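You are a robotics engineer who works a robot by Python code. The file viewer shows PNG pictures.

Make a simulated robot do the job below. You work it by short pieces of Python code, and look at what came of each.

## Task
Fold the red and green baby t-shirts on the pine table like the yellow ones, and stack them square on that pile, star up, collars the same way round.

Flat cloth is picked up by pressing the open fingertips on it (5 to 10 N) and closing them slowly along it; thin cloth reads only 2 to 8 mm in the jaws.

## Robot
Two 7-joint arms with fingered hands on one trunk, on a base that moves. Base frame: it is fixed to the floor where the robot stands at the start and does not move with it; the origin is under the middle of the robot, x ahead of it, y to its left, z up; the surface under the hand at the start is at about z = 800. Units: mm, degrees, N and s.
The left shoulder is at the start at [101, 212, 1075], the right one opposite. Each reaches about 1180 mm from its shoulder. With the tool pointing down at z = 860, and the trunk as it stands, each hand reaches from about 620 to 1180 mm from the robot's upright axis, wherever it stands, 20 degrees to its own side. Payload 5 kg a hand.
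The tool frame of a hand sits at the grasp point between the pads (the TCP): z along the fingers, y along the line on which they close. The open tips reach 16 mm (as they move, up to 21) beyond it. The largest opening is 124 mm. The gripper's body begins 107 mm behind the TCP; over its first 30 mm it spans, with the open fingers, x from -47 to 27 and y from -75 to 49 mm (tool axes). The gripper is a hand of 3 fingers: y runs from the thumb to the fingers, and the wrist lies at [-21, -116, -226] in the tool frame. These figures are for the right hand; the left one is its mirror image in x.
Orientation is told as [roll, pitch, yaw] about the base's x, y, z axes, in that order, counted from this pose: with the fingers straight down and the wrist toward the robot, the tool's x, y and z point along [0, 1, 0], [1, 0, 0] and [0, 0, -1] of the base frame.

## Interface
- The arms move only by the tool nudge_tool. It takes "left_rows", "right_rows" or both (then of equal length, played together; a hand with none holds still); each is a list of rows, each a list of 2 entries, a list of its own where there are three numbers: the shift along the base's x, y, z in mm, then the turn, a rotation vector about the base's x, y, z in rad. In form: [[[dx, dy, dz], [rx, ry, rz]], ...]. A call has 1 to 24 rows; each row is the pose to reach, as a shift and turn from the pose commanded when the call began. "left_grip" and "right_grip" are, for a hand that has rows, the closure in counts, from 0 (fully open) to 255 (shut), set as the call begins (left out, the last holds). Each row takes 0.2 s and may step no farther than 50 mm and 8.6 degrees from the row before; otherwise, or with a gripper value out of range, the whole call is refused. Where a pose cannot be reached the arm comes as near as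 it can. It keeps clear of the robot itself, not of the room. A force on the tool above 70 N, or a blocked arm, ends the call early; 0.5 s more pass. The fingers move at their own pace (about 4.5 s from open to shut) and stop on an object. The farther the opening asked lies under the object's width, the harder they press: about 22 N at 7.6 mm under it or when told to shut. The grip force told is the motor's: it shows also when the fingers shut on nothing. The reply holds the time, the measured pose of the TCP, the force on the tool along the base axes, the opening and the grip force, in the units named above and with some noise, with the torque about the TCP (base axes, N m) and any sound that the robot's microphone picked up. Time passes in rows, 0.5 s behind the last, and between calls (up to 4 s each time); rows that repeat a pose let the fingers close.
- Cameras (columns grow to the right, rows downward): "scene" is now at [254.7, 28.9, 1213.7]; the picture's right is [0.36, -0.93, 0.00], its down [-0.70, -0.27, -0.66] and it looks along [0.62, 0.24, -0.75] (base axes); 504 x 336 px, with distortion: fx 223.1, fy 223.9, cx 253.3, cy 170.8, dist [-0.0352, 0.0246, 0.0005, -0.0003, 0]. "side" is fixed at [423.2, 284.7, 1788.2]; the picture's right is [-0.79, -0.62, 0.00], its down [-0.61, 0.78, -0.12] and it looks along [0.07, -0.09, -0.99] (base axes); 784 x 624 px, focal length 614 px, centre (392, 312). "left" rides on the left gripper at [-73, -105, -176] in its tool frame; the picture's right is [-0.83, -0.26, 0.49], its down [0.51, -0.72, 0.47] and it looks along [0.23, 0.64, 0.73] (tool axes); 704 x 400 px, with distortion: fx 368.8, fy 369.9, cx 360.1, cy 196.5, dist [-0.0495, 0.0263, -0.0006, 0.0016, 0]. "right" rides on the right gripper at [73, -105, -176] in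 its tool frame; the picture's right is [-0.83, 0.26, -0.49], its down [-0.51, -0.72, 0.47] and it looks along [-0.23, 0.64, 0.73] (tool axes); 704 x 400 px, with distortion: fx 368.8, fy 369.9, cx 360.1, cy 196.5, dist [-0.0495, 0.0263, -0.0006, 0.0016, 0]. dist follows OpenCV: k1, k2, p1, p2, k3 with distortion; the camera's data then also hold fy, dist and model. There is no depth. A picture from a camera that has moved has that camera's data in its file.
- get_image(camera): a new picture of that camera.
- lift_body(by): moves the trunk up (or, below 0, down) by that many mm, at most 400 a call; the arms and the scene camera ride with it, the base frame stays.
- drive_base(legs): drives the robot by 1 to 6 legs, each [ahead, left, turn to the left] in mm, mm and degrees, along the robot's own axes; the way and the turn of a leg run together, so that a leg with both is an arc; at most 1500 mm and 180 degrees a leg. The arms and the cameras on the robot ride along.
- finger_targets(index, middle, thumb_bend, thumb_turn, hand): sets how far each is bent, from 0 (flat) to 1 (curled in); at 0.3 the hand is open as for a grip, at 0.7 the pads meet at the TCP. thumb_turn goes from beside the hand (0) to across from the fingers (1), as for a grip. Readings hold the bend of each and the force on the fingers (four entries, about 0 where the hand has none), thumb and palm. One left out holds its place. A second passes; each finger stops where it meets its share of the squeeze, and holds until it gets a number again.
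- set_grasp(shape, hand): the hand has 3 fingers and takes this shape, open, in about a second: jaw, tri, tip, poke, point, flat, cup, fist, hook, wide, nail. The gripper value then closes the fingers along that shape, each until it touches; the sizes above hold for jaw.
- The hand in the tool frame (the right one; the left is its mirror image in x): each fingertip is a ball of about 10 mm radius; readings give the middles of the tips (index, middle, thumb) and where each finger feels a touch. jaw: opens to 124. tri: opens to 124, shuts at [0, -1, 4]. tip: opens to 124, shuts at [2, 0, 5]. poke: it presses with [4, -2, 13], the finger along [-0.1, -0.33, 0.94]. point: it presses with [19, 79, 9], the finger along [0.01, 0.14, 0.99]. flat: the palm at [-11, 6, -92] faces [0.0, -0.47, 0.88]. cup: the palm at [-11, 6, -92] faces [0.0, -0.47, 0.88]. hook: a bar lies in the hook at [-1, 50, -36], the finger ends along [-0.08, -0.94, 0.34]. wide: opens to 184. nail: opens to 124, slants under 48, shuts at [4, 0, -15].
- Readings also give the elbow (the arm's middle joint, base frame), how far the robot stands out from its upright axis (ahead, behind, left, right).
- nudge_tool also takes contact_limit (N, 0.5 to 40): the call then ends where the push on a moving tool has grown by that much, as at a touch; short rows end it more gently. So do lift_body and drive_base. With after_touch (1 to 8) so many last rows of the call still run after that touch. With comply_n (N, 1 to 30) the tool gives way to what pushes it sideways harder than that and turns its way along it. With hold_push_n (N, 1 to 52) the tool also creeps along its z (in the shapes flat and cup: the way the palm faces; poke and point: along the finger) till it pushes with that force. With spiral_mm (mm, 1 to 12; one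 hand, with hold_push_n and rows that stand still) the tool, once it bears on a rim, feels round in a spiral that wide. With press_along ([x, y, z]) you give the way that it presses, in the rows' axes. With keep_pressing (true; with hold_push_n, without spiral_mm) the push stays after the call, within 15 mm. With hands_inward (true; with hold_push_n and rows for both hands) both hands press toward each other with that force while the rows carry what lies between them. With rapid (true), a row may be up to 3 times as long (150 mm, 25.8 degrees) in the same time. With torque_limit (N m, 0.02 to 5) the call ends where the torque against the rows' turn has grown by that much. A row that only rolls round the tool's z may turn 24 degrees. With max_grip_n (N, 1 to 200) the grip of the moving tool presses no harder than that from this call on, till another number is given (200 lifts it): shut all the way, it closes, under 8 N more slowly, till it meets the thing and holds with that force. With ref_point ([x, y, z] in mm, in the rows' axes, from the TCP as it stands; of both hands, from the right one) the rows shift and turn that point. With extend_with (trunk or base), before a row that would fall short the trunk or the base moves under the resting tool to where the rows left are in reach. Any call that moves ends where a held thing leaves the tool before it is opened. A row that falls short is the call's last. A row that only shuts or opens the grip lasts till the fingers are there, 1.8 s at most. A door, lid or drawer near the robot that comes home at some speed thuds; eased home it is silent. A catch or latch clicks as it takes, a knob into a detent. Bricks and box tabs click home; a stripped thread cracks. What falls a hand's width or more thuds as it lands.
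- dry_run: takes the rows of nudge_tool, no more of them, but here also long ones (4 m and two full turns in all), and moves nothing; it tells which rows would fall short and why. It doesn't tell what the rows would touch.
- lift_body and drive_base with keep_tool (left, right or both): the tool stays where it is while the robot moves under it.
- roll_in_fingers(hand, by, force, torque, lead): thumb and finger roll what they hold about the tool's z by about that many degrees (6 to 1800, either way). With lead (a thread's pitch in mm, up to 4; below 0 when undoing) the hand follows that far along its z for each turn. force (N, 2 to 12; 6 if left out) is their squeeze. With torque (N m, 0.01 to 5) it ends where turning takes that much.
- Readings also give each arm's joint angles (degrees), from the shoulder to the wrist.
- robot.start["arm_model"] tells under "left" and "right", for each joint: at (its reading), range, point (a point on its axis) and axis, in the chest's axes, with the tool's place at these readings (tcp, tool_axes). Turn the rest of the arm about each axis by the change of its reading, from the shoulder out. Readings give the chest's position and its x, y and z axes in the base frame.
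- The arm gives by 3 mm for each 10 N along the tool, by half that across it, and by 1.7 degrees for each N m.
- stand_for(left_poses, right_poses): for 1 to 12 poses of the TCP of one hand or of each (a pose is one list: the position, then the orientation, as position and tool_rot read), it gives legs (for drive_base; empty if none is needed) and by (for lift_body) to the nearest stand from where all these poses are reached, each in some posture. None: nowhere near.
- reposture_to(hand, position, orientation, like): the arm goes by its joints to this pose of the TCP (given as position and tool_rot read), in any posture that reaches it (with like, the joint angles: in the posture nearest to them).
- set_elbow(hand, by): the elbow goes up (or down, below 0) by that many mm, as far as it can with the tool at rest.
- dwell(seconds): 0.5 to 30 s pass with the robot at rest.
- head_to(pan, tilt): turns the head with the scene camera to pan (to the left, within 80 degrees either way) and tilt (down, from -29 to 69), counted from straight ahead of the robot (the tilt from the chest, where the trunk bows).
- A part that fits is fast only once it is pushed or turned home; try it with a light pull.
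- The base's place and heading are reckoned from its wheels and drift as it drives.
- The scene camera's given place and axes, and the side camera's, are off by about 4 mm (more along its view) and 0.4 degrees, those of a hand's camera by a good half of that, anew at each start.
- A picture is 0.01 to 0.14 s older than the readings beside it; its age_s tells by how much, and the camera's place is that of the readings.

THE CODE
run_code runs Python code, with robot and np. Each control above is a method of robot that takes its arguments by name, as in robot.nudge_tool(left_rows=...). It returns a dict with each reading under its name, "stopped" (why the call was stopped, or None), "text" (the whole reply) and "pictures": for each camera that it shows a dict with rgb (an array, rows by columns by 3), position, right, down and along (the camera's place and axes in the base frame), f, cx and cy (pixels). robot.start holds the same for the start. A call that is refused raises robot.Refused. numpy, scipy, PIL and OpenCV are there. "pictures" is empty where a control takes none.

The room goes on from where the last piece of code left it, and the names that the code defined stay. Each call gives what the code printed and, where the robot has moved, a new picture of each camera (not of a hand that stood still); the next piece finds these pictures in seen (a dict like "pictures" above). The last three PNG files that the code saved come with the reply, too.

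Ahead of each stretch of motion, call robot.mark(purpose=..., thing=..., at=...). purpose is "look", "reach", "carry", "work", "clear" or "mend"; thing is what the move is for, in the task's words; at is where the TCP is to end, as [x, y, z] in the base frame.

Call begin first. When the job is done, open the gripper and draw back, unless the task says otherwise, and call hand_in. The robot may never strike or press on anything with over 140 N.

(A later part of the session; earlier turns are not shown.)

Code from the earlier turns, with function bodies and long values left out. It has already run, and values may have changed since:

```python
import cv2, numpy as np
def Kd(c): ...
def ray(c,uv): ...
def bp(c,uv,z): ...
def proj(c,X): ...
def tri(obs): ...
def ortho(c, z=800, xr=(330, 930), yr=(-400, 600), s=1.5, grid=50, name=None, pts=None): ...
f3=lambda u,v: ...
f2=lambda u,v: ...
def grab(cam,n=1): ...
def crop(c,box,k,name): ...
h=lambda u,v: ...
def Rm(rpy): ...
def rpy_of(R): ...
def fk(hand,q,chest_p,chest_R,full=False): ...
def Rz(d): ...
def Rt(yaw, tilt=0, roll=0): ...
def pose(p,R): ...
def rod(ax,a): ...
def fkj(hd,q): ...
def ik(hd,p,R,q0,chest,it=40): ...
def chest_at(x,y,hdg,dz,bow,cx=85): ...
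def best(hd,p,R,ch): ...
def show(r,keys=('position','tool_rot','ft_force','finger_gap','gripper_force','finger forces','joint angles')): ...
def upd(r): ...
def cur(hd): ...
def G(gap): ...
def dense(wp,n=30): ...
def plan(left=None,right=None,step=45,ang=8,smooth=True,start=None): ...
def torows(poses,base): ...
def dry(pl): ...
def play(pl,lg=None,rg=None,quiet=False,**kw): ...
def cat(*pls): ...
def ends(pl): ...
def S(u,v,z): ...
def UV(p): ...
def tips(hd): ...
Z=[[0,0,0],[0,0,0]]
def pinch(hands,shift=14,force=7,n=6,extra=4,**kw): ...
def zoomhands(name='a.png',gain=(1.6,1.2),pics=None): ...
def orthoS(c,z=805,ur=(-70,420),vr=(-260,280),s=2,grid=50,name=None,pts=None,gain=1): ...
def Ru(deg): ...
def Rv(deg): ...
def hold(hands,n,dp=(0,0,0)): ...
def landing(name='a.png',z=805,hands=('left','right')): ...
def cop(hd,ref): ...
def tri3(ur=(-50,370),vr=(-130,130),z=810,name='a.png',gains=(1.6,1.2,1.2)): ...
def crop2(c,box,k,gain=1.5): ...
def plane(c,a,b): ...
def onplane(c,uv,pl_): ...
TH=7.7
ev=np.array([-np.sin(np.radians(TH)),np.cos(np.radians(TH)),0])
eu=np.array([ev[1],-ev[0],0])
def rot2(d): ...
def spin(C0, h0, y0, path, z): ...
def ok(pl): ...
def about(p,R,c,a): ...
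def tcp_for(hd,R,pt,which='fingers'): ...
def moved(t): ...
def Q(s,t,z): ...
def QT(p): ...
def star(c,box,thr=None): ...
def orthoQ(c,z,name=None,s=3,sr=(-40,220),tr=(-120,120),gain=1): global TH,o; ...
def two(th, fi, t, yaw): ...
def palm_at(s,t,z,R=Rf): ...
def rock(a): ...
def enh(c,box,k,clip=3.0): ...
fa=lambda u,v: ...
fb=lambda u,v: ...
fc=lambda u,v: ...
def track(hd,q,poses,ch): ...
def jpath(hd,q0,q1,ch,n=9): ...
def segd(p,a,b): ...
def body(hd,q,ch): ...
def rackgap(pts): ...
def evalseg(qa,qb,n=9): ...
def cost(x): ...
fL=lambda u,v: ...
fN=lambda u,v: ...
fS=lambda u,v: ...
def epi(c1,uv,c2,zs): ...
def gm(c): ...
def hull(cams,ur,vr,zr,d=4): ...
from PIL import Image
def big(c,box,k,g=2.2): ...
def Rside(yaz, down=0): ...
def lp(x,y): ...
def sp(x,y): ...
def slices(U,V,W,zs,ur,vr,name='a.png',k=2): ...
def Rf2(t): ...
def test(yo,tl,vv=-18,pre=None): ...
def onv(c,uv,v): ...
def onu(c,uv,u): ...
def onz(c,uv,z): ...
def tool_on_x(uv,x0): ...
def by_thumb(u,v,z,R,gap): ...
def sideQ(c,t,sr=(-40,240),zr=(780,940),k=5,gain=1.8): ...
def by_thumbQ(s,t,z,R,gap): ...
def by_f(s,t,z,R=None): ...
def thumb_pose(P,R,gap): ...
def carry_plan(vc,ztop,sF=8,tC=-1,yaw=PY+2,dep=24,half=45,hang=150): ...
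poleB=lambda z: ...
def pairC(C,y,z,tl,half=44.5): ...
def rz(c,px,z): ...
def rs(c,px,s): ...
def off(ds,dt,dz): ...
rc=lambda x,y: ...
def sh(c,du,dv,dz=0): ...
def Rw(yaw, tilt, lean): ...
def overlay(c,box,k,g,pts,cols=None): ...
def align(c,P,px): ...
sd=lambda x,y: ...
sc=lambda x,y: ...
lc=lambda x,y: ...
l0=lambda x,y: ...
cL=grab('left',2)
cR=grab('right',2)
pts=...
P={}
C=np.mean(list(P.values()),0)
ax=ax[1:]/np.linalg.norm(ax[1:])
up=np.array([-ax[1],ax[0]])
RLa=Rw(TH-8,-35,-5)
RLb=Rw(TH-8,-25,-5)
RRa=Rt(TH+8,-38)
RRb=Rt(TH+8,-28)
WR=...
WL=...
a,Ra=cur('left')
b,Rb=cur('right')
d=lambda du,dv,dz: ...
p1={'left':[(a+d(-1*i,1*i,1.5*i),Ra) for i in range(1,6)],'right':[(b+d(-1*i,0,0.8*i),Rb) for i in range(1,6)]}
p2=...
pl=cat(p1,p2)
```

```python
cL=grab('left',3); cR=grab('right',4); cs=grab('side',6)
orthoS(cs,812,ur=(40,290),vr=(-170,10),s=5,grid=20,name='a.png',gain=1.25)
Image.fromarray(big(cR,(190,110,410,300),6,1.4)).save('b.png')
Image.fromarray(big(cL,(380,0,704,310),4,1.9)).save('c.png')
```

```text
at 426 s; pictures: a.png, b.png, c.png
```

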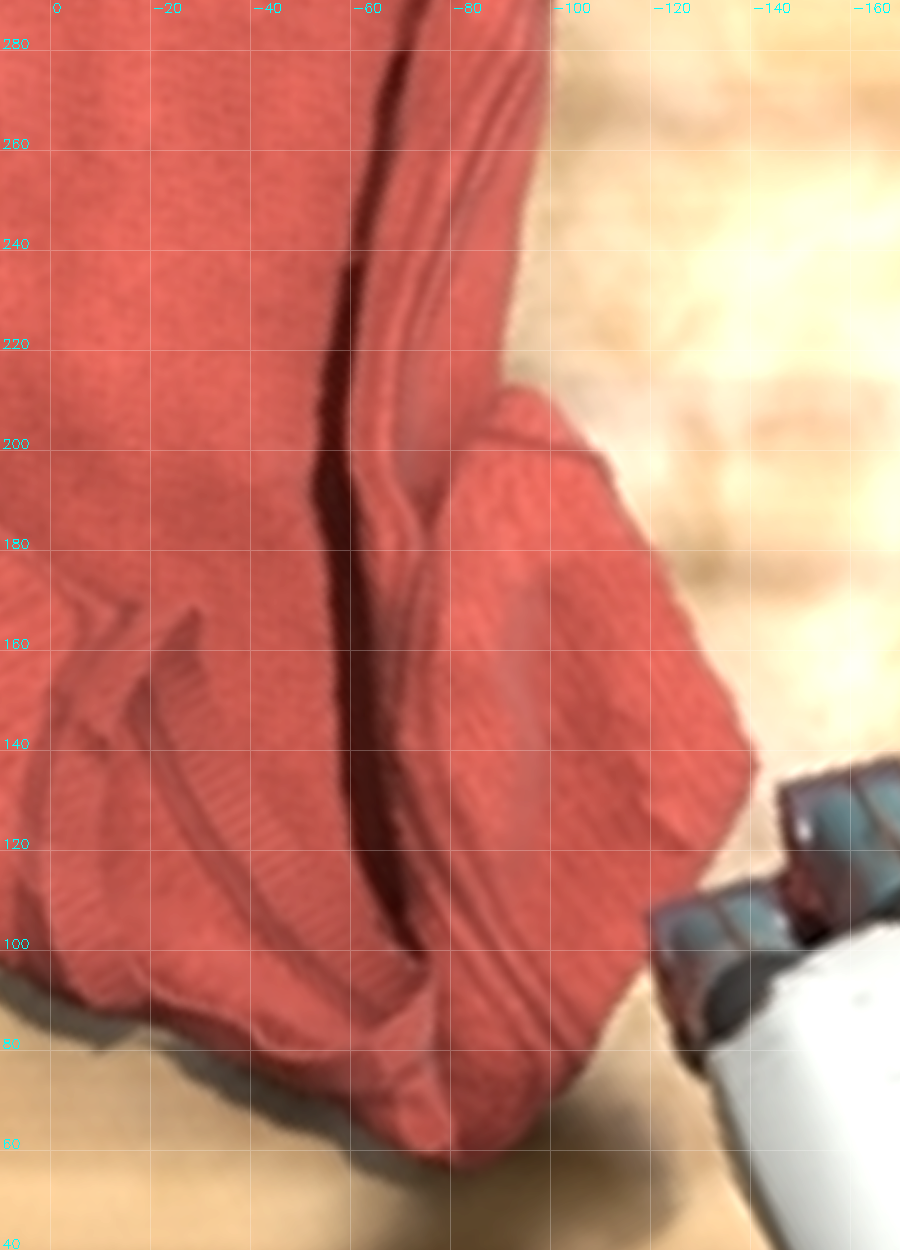

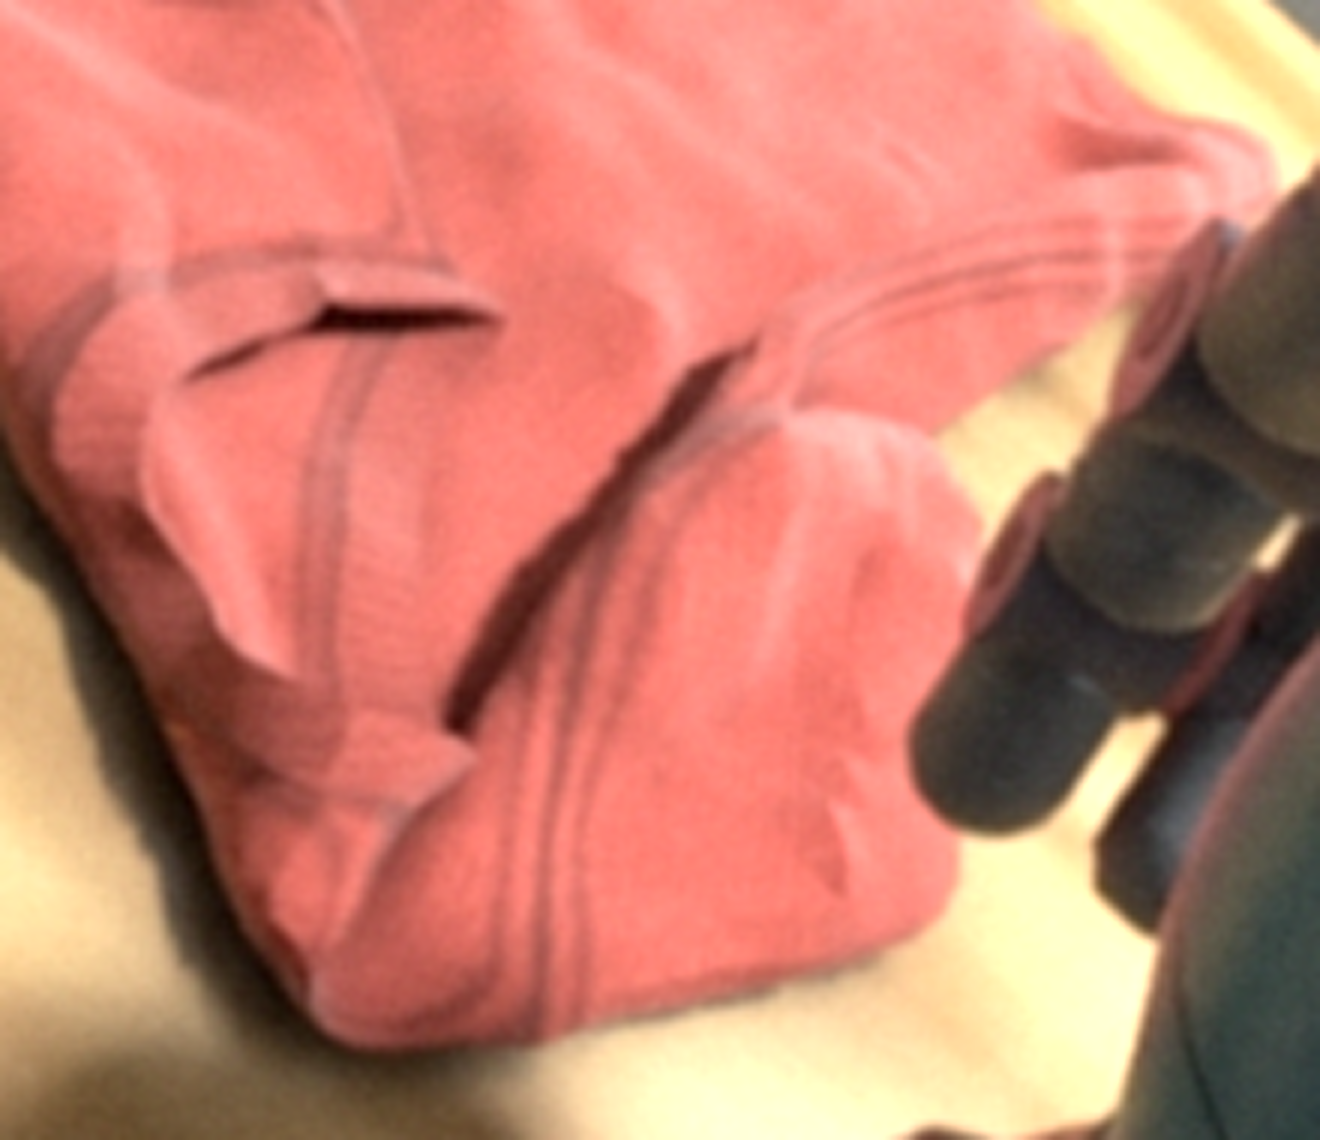

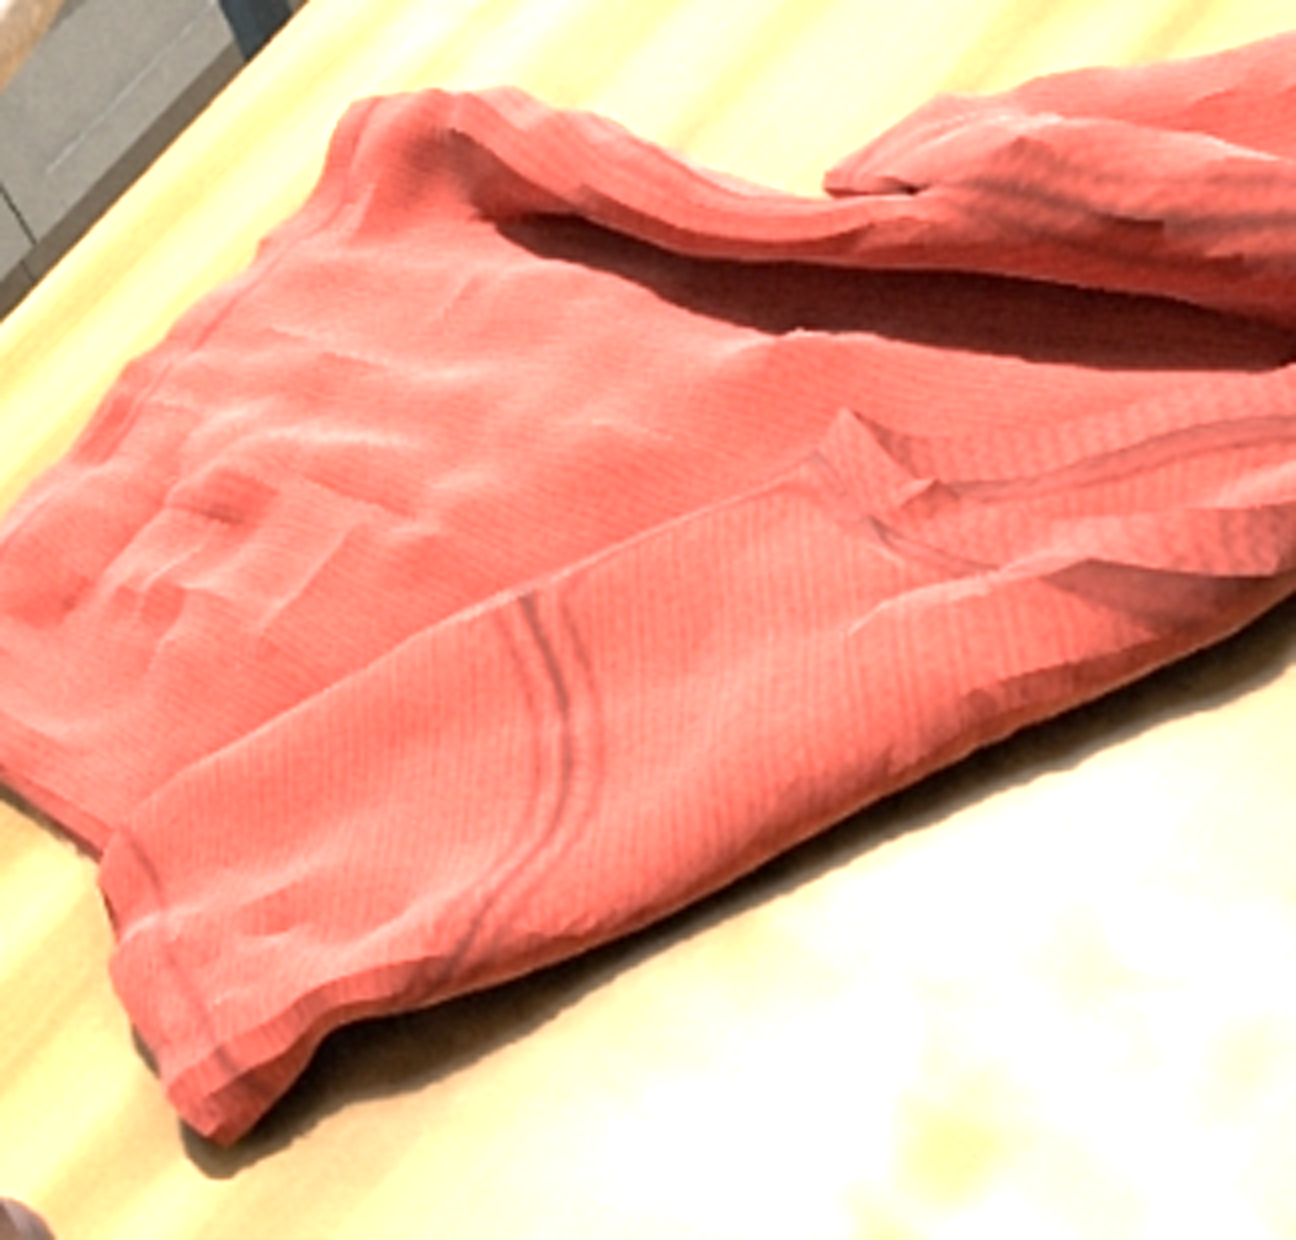

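```python
RLc=Rt(TH,0,0); RRp=Rt(TH,0,0)
gl=by_thumb(204,145,845,RLc,32); gr=by_thumb(84,-103,850,RRp,32)
pl=plan(left=[(gl[0]+np.array([0,0,25])+ev*12-eu*15,Rt(TH-6,-2)),gl],right=[(gr[0]+np.array([0,0,25])-ev*8-eu*10,Rt(TH+4,-2)),gr],step=30)
if ok(pl):
    robot.mark(purpose='mend',thing='red t-shirt',at=gl[0].round().tolist())
    r=play(pl)
    landing('a.png',z=805)
    cL=grab('left',2); T=UV(tips('left')); orthoS(cL,805,ur=(140,300),vr=(80,200),s=5,grid=20,name='b.png',gain=1.8,pts=T)
```

```text
dry: every row is in reach
left fingertips at the last pose, as now bent (base frame): [[660.0, 461.0, 843.0], [658.0, 485.0, 844.0], [608.0, 462.0, 845.0]]
right fingertips at the last pose, as now bent (base frame): [[573.0, 215.0, 849.0], [576.0, 192.0, 849.0], [522.0, 200.0, 850.0]]
t 427.4 stopped None
  left position=[634.0, 464.9, 849.5] tool_rot=[0.1, 0.0, 7.2] ft_force=[-0.5, 0.3, -0.1] finger_gap=33.8 gripper_force=0.2 finger forces=[0.0, 0.0, 0.1, 0.0, 0.1, 0.0] joint angles=[59.5, 45.3, -62.1, 111.4, 25.5, -73.0, 60.6]
  right position=[547.0, 203.7, 853.9] tool_rot=[0.1, 0.2, 7.5] ft_force=[0.3, -0.4, -0.4] finger_gap=30.9 gripper_force=0.0 finger forces=[0.0, 0.0, 0.0, 0.0, 0.1, 0.1] joint angles=[41.6, 38.6, -50.5, 126.4, 12.6, -88.0, 59.1]
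left [[255.0, 136.0], [255.0, 160.0], [203.0, 145.0]] [845. 845. 846.]
right [[135.0, -94.0], [135.0, -117.0], [82.0, -102.0]] [849. 849. 850.]
at 427 s; pictures: scene, right, left, side, a.png, b.png
```

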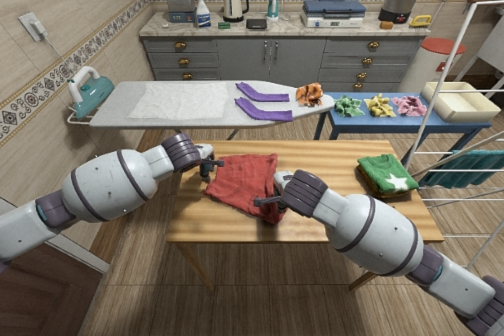

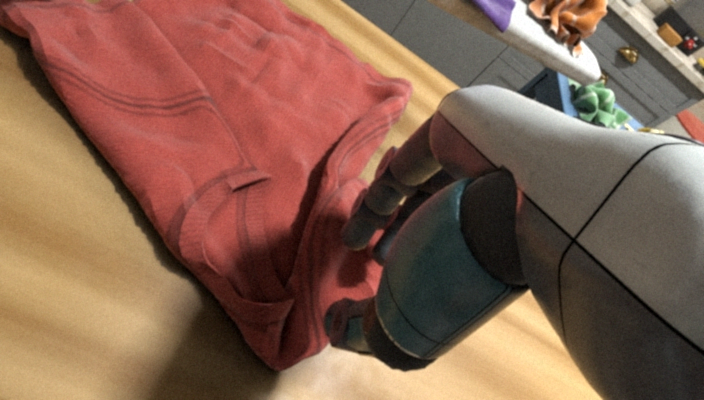

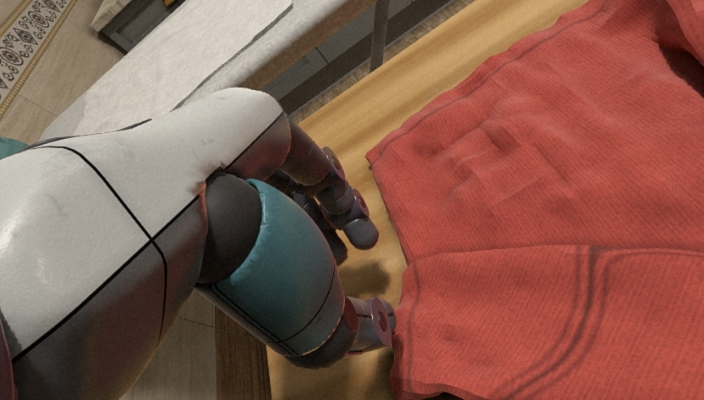

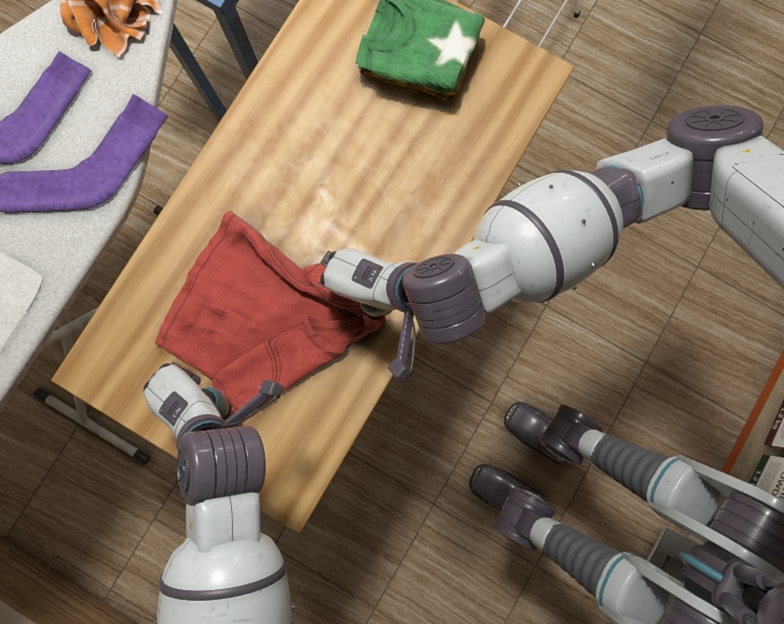

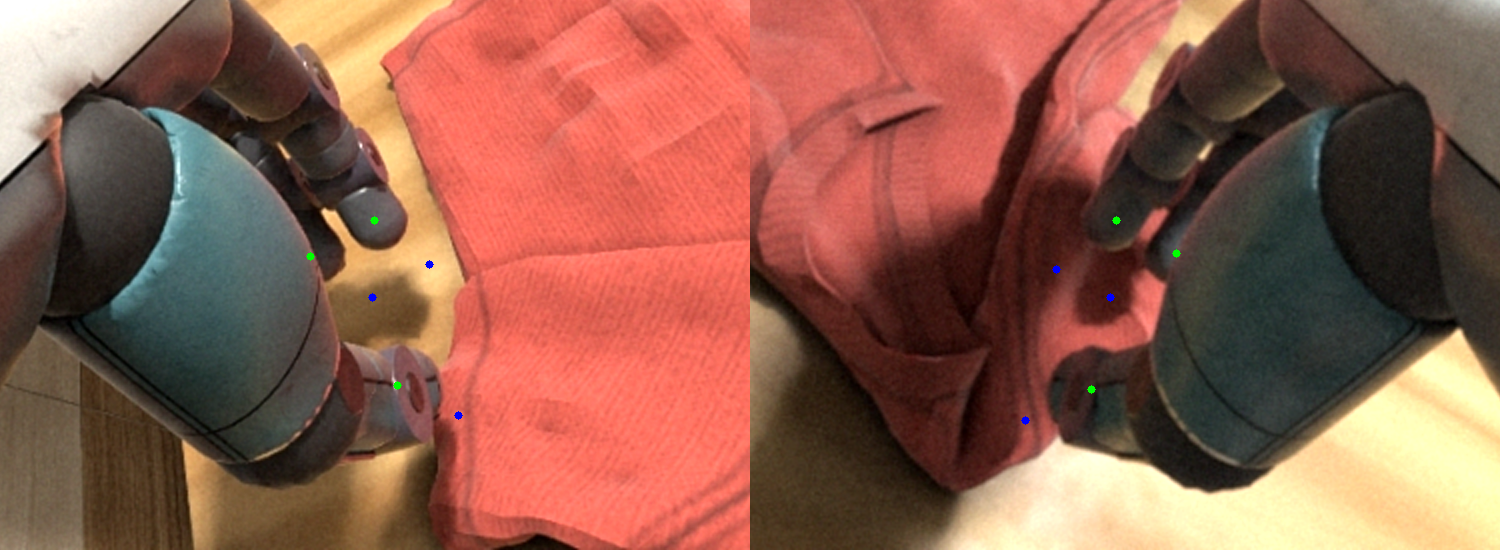

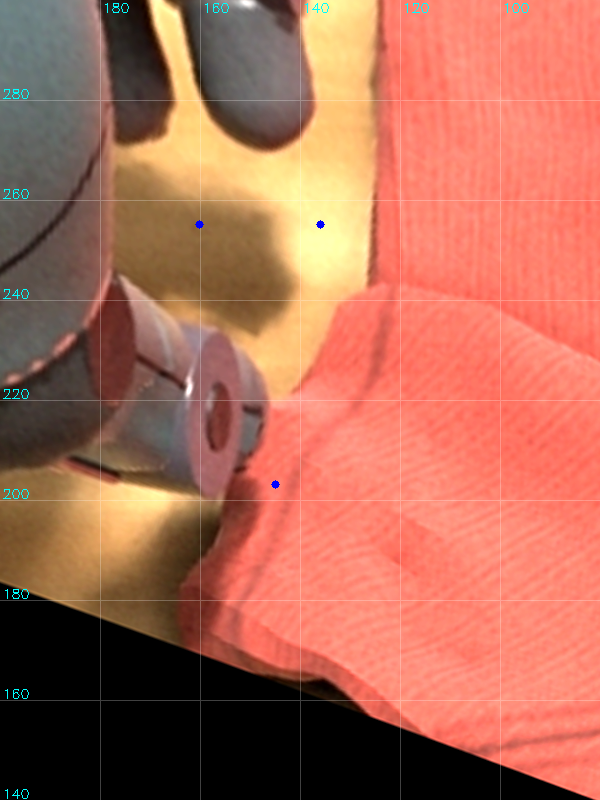

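```python
RLc=Rt(TH+3,-2,0)
gl=by_thumb(205,137,815,RLc,33); gr=by_thumb(84,-101,819,RRp,31)
pl=plan(left=[gl],right=[gr],step=12)
if ok(pl):
    r=play(pl,quiet=True)
    if not r['stopped']:
        r=upd(robot.nudge_tool(left_rows=[Z]*4,right_rows=[Z]*4,hold_push_n=6)); show(r)
        r=pinch(['left'],shift=11,force=7)
        cL=grab('left',2); Image.fromarray(big(cL,(250,130,600,400),3.5,1.7)).save('a.png')
```

```text
dry: every row is in reach
left fingertips at the last pose, as now bent (base frame): [[664.0, 456.0, 814.0], [660.0, 480.0, 815.0], [611.0, 454.0, 814.0]]
right fingertips at the last pose, as now bent (base frame): [[574.0, 217.0, 817.0], [577.0, 194.0, 817.0], [523.0, 202.0, 818.0]]
t 429.8 stopped None
  left position=[636.5, 458.9, 814.2] tool_rot=[-0.1, -1.7, 11.0] ft_force=[-1.9, -0.3, 5.6] finger_gap=32.5 gripper_force=5.2 finger forces=[0.0, 0.0, 0.1, 0.0, 0.0, 0.0] joint angles=[56.9, 43.2, -63.2, 109.0, 19.1, -72.3, 65.8]
  right position=[549.6, 204.9, 816.3] tool_rot=[0.2, -0.1, 7.5] ft_force=[0.8, -0.2, 9.0] finger_gap=32.1 gripper_force=0.1 finger forces=[0.1, 0.1, 0.0, 0.0, 0.0, 0.0] joint angles=[39.2, 38.1, -51.5, 123.1, 9.7, -83.5, 59.4]
t 432.4 stopped None
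  left position=[648.4, 459.8, 812.0] tool_rot=[-0.4, -2.2, 10.9] ft_force=[-2.2, -1.3, 6.9] finger_gap=4.1 gripper_force=21.8 finger forces=[5.5, 0.0, 0.0, 0.0, 0.0, 0.0] joint angles=[57.2, 42.5, -63.0, 107.4, 19.0, -71.1, 65.1]
  right position=[549.6, 205.0, 816.4] tool_rot=[0.1, -0.1, 7.5] ft_force=[0.3, 0.5, 7.1] finger_gap=32.6 gripper_force=0.0 finger forces=[0.1, 0.0, 0.0, 0.0, 0.1, 0.0] joint angles=[39.3, 38.1, -51.6, 123.1, 9.6, -83.6, 59.4]
at 432 s; pictures: scene, right, left, side, a.png
```

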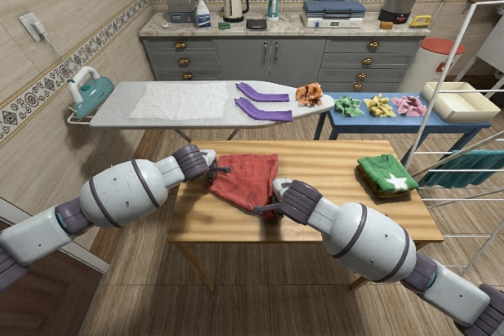

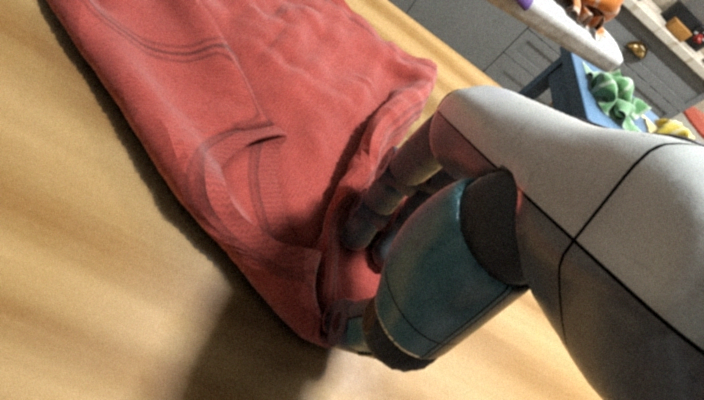

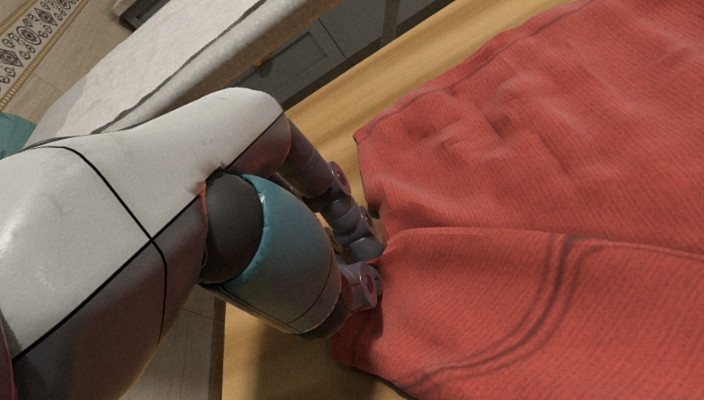

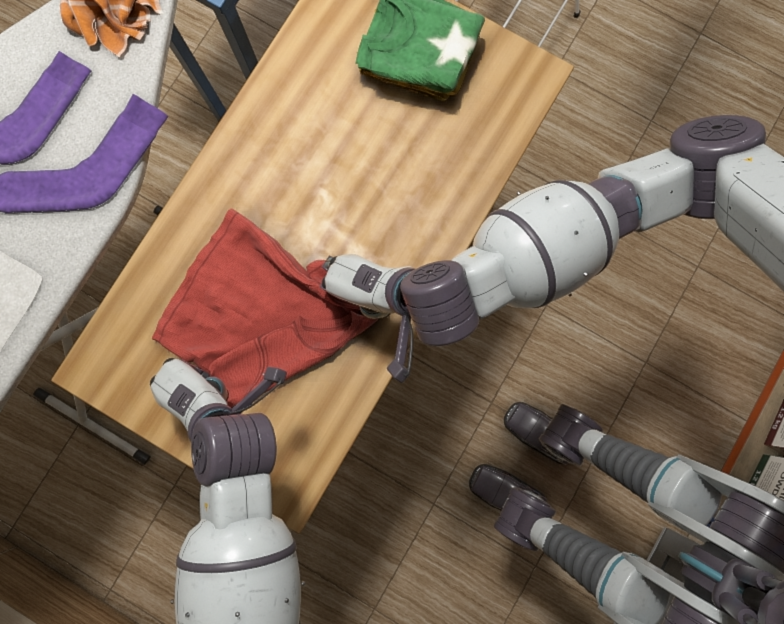

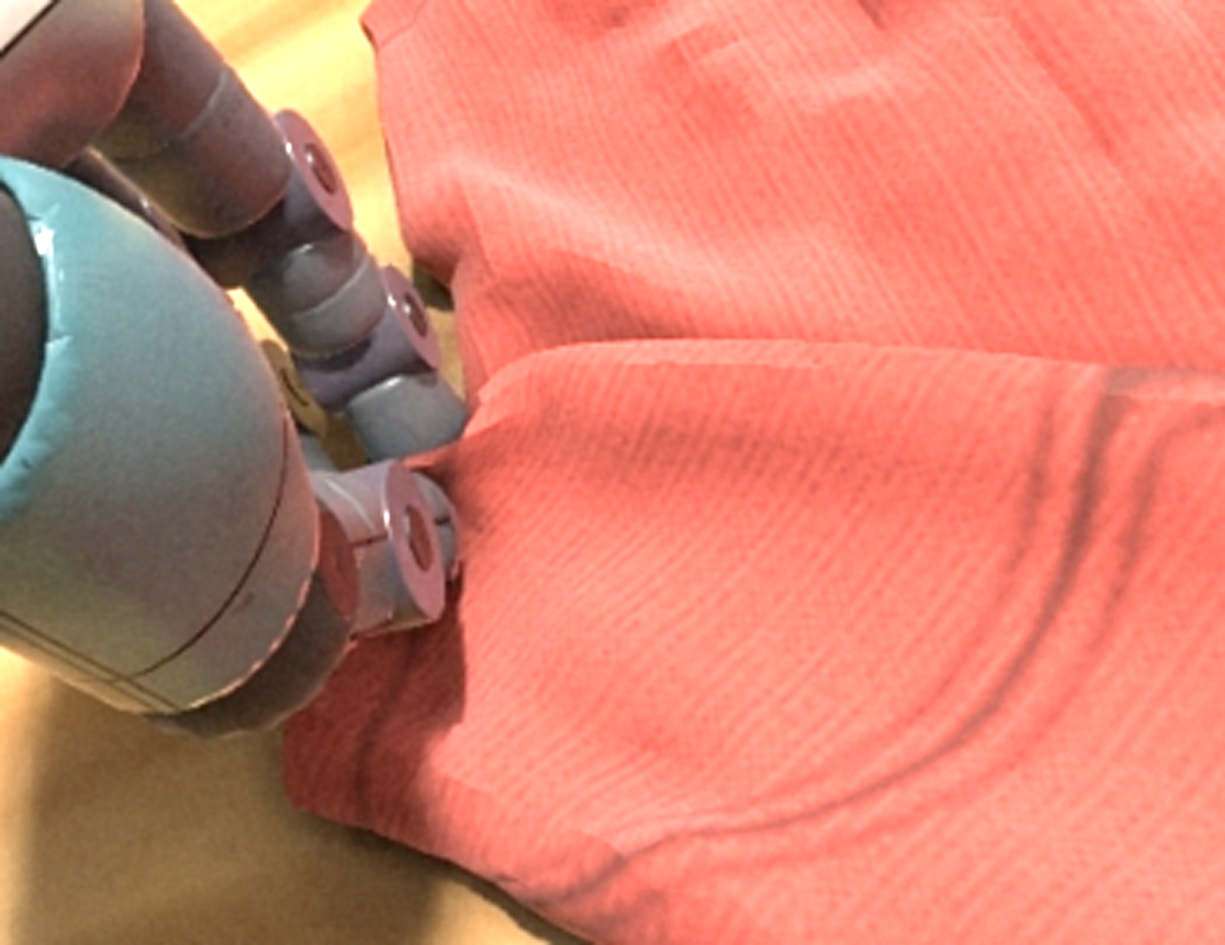

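```python
a,Ra=cur('left')
W=[(a+np.array([0,0,18])-eu*3,Ra),(S(215,155,862),Rt(TH+2,-10)),(S(165,180,878),Rt(TH,-22)),(S(120,198,858),Rt(TH-4,-34)),(S(106,203,834),Rt(TH-6,-40))]
pl=plan(left=W,step=16,ang=6)
if ok(pl):
    robot.mark(purpose='mend',thing='red t-shirt',at=W[-1][0].round().tolist())
    r=play(pl)
    cs=grab('side',2); orthoS(cs,806,ur=(-40,470),vr=(-260,270),s=2.2,name='a.png',gain=1.3)
```

```text
dry: every row is in reach
left fingertips at the last pose, as now bent (base frame): [[515.0, 500.0, 834.0], [508.0, 524.0, 832.0], [500.0, 508.0, 826.0]]
t 435.5 stopped None
  left position=[504.0, 507.6, 830.7] tool_rot=[0.3, -39.9, 1.6] ft_force=[0.4, -0.7, -0.5] finger_gap=3.2 gripper_force=22.0 finger forces=[0.0, 0.1, 0.1, 0.0, 0.0, 0.0] joint angles=[29.1, 61.3, -62.4, 124.8, -48.1, -54.6, 100.3]
  right position=[550.7, 205.1, 815.9] tool_rot=[0.1, 0.0, 7.5] ft_force=[0.6, 0.1, 6.6] finger_gap=27.5 gripper_force=0.4 finger forces=[0.0, 0.0, 0.0, 0.0, 0.0, 0.1] joint angles=[39.2, 38.1, -51.6, 123.0, 9.7, -83.5, 59.4]
at 436 s; pictures: scene, right, left, side, a.png
```

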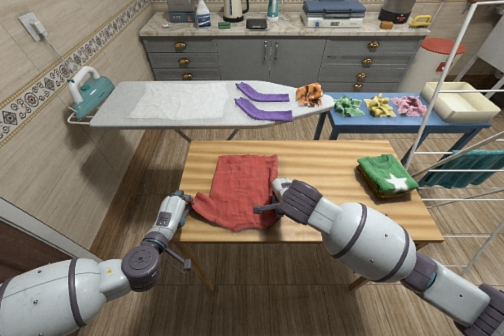

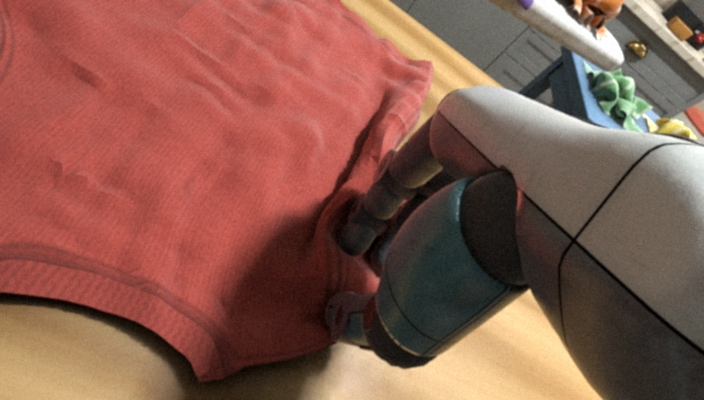

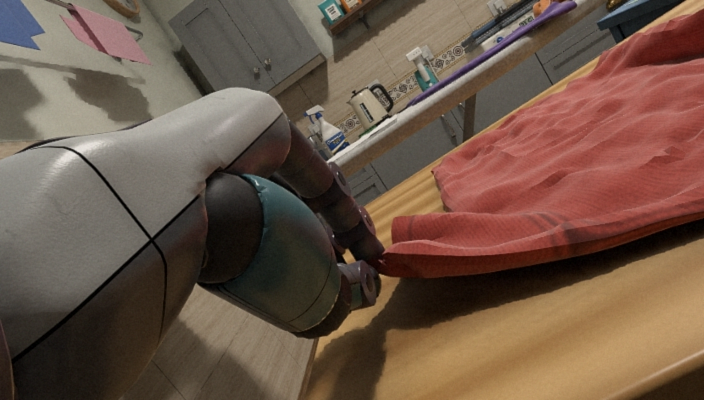

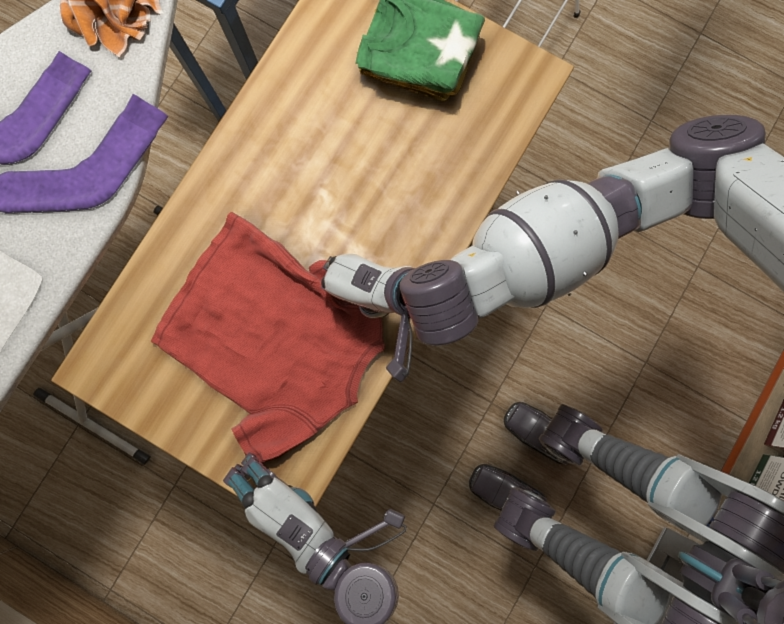

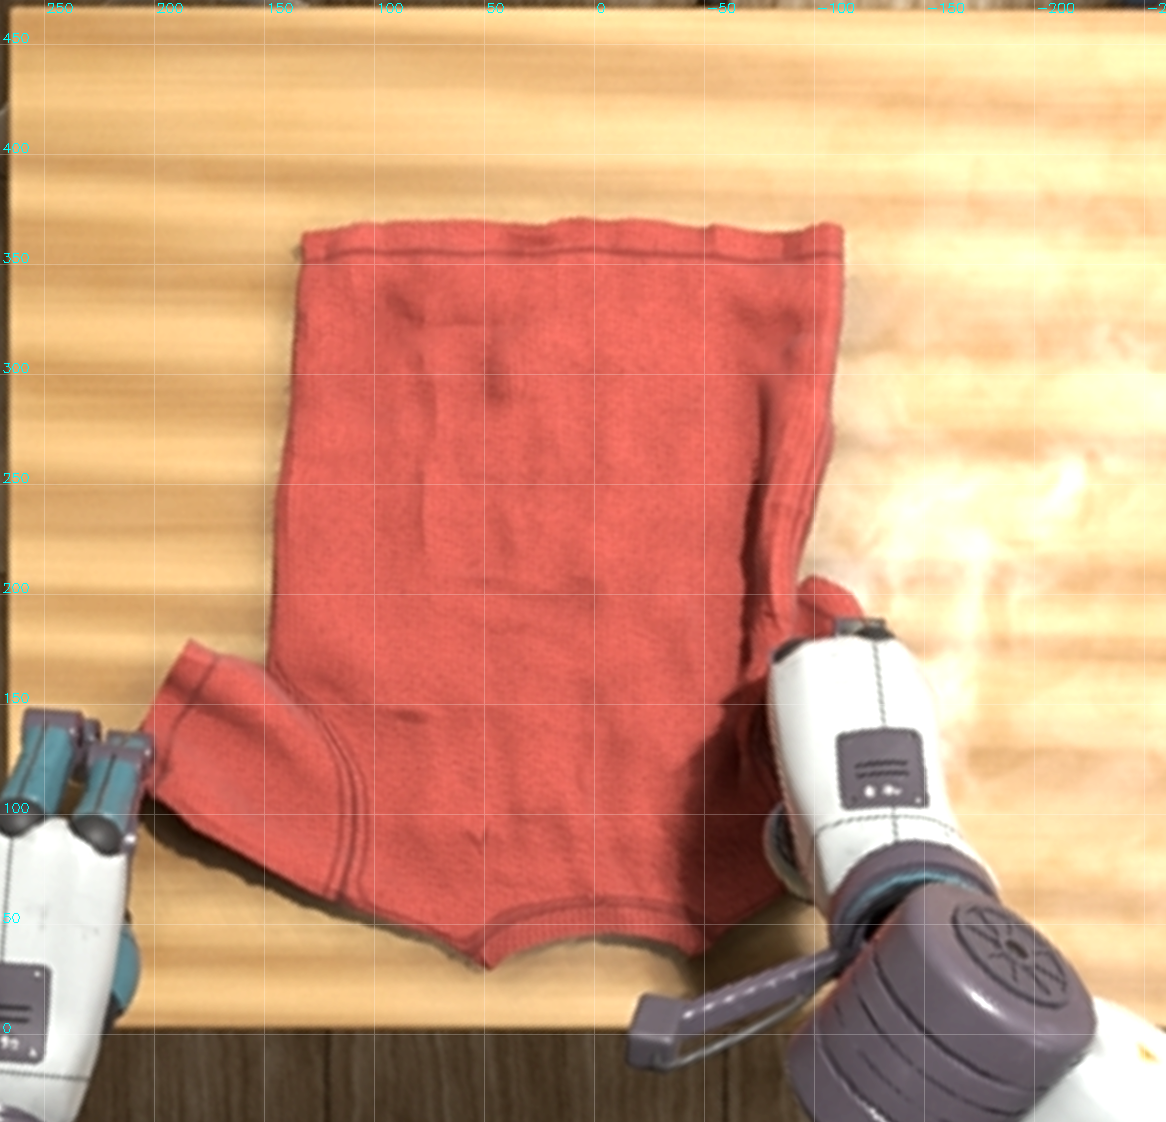

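```python
a,Ra=cur('left'); b,Rb=cur('right')
RLx=Rt(TH-62,0); RRh=Rt(TH+90,0)
gl=by_thumb(157,-108,858,RLx,32); gr=by_thumb(338,-143,862,RRh,30)
p1={'left':[(a+d(-1.5*i,1*i,1.6*i),Ra) for i in range(1,5)],'right':[(b+d(0,0,9*i),Rb) for i in range(1,5)]}
WL=[(a+d(-28,22,28),Ra),(S(90,150,905),Rt(TH-25,-25)),(S(125,0,910),Rt(TH-48,-10)),(gl[0]+d(-8,15,28),Rt(TH-60,-2)),gl]
WR=[(S(140,-110,880),Rt(TH+12,0)),(S(230,-125,900),Rt(TH+42,0)),(S(305,-125,900),Rt(TH+72,0)),(gr[0]+d(-3,0,20),Rt(TH+87,0)),gr]
pl=cat(p1,plan(left=WL,right=WR,step=40,start=ends(p1)))
print(len(pl['left']),[round(np.linalg.norm(x[0]-y[0])) for x,y in zip(pl['left'],pl['right'])])
if ok(pl):
    robot.mark(purpose='reach',thing='red t-shirt',at=gr[0].round().tolist())
    r=play(pl,G(32),G(30))
    landing('a.png',z=805)
```

```text
17 [307, 308, 309, 311, 331, 335, 326, 317, 307, 286, 261, 238, 219, 200, 183, 174, 169]
dry: every row is in reach
left fingertips at the last pose, as now bent (base frame): [[611.0, 170.0, 856.0], [626.0, 188.0, 859.0], [609.0, 188.0, 860.0]]
right fingertips at the last pose, as now bent (base frame): [[765.0, 239.0, 859.0], [788.0, 243.0, 859.0], [779.0, 197.0, 860.0]]
t 440.5 stopped None
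  left position=[612.0, 182.9, 860.4] tool_rot=[0.0, 0.0, -54.1] ft_force=[-0.1, 0.3, -0.3] finger_gap=31.5 gripper_force=0.0 finger forces=[0.1, 0.1, 0.0, 0.0, 0.0, 0.0] joint angles=[82.8, 28.0, -89.6, 102.7, 55.0, -48.5, 18.8]
  right position=[776.0, 219.7, 861.7] tool_rot=[0.1, 0.1, 97.8] ft_force=[0.6, -0.1, -0.3] finger_gap=29.1 gripper_force=0.0 finger forces=[0.0, 0.1, 0.0, 0.1, 0.0, 0.0] joint angles=[71.6, 28.6, -54.5, 68.5, 88.3, -74.8, -64.7]
left [[174.0, -158.0], [196.0, -147.0], [157.0, -108.0]] [856. 856. 857.]
right [[329.0, -93.0], [354.0, -93.0], [337.0, -143.0]] [856. 857. 858.]
at 440 s; pictures: scene, right, left, side, a.png
```

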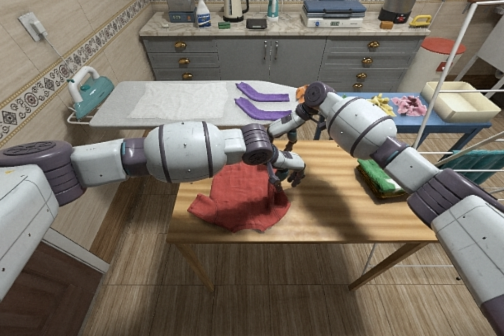

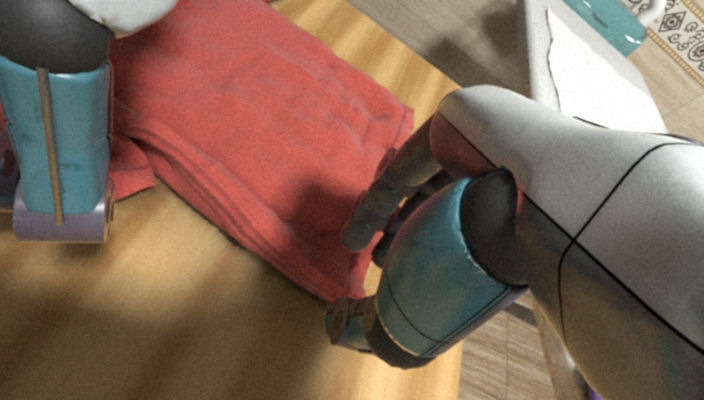

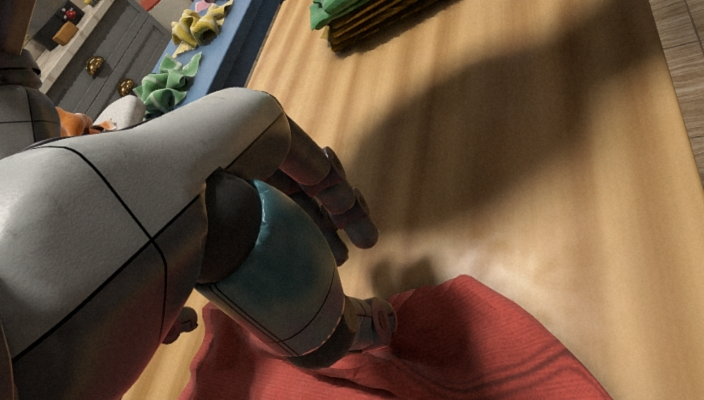

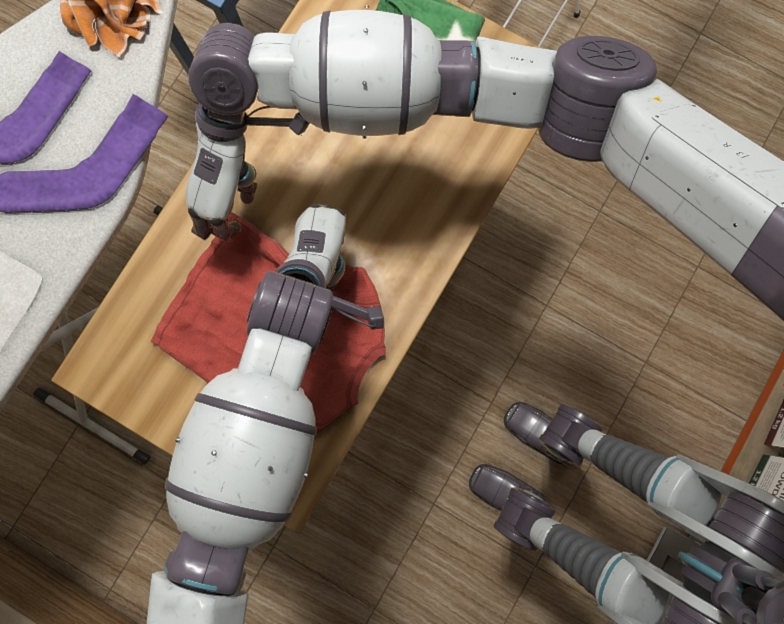

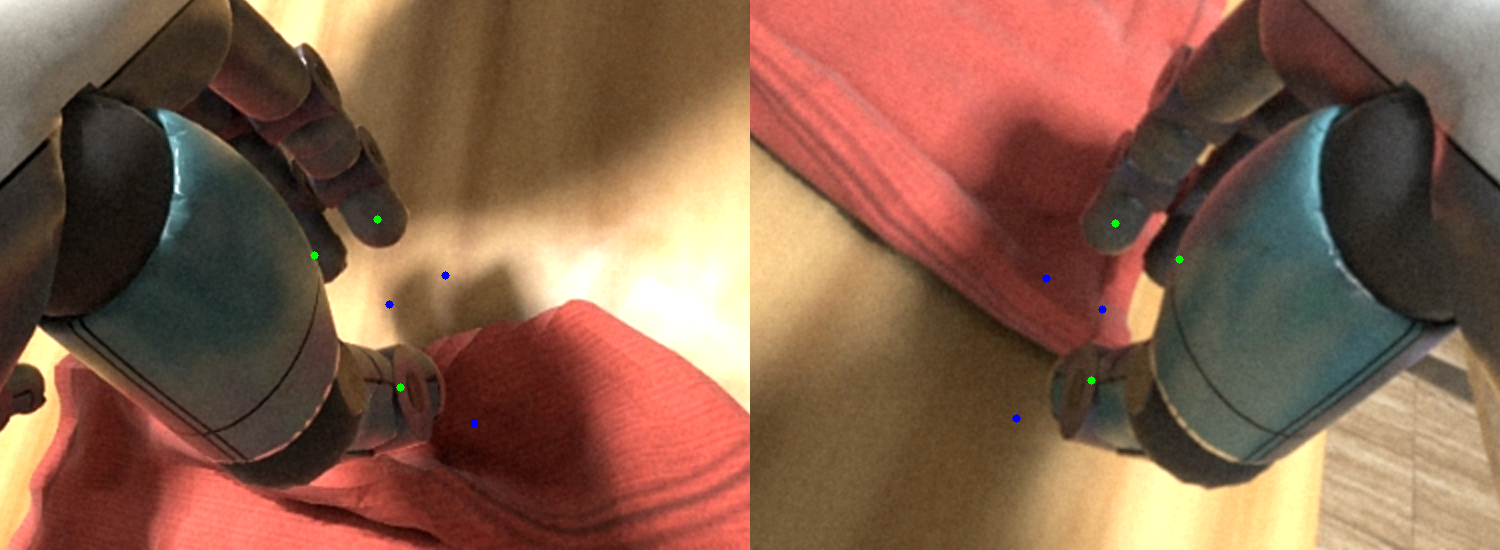

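```python
cL=grab('left',3); cR=grab('right',3); cs=grab('side',3)
A=orthoS(cL,808,ur=(40,390),vr=(-190,-20),s=3,grid=20,gain=1.9,pts=UV(tips('left')))
B=orthoS(cR,808,ur=(40,390),vr=(-190,-20),s=3,grid=20,gain=1.3,pts=UV(tips('right')))
C=orthoS(cs,808,ur=(40,390),vr=(-190,-20),s=3,grid=20,gain=1.3)
Image.fromarray(np.hstack([A,B,C])).save('a.png')
orthoS(cR,805,ur=(150,400),vr=(-160,170),s=3,grid=20,gain=1.2,name='b.png')
```

```text
at 440 s; pictures: a.png, b.png
```

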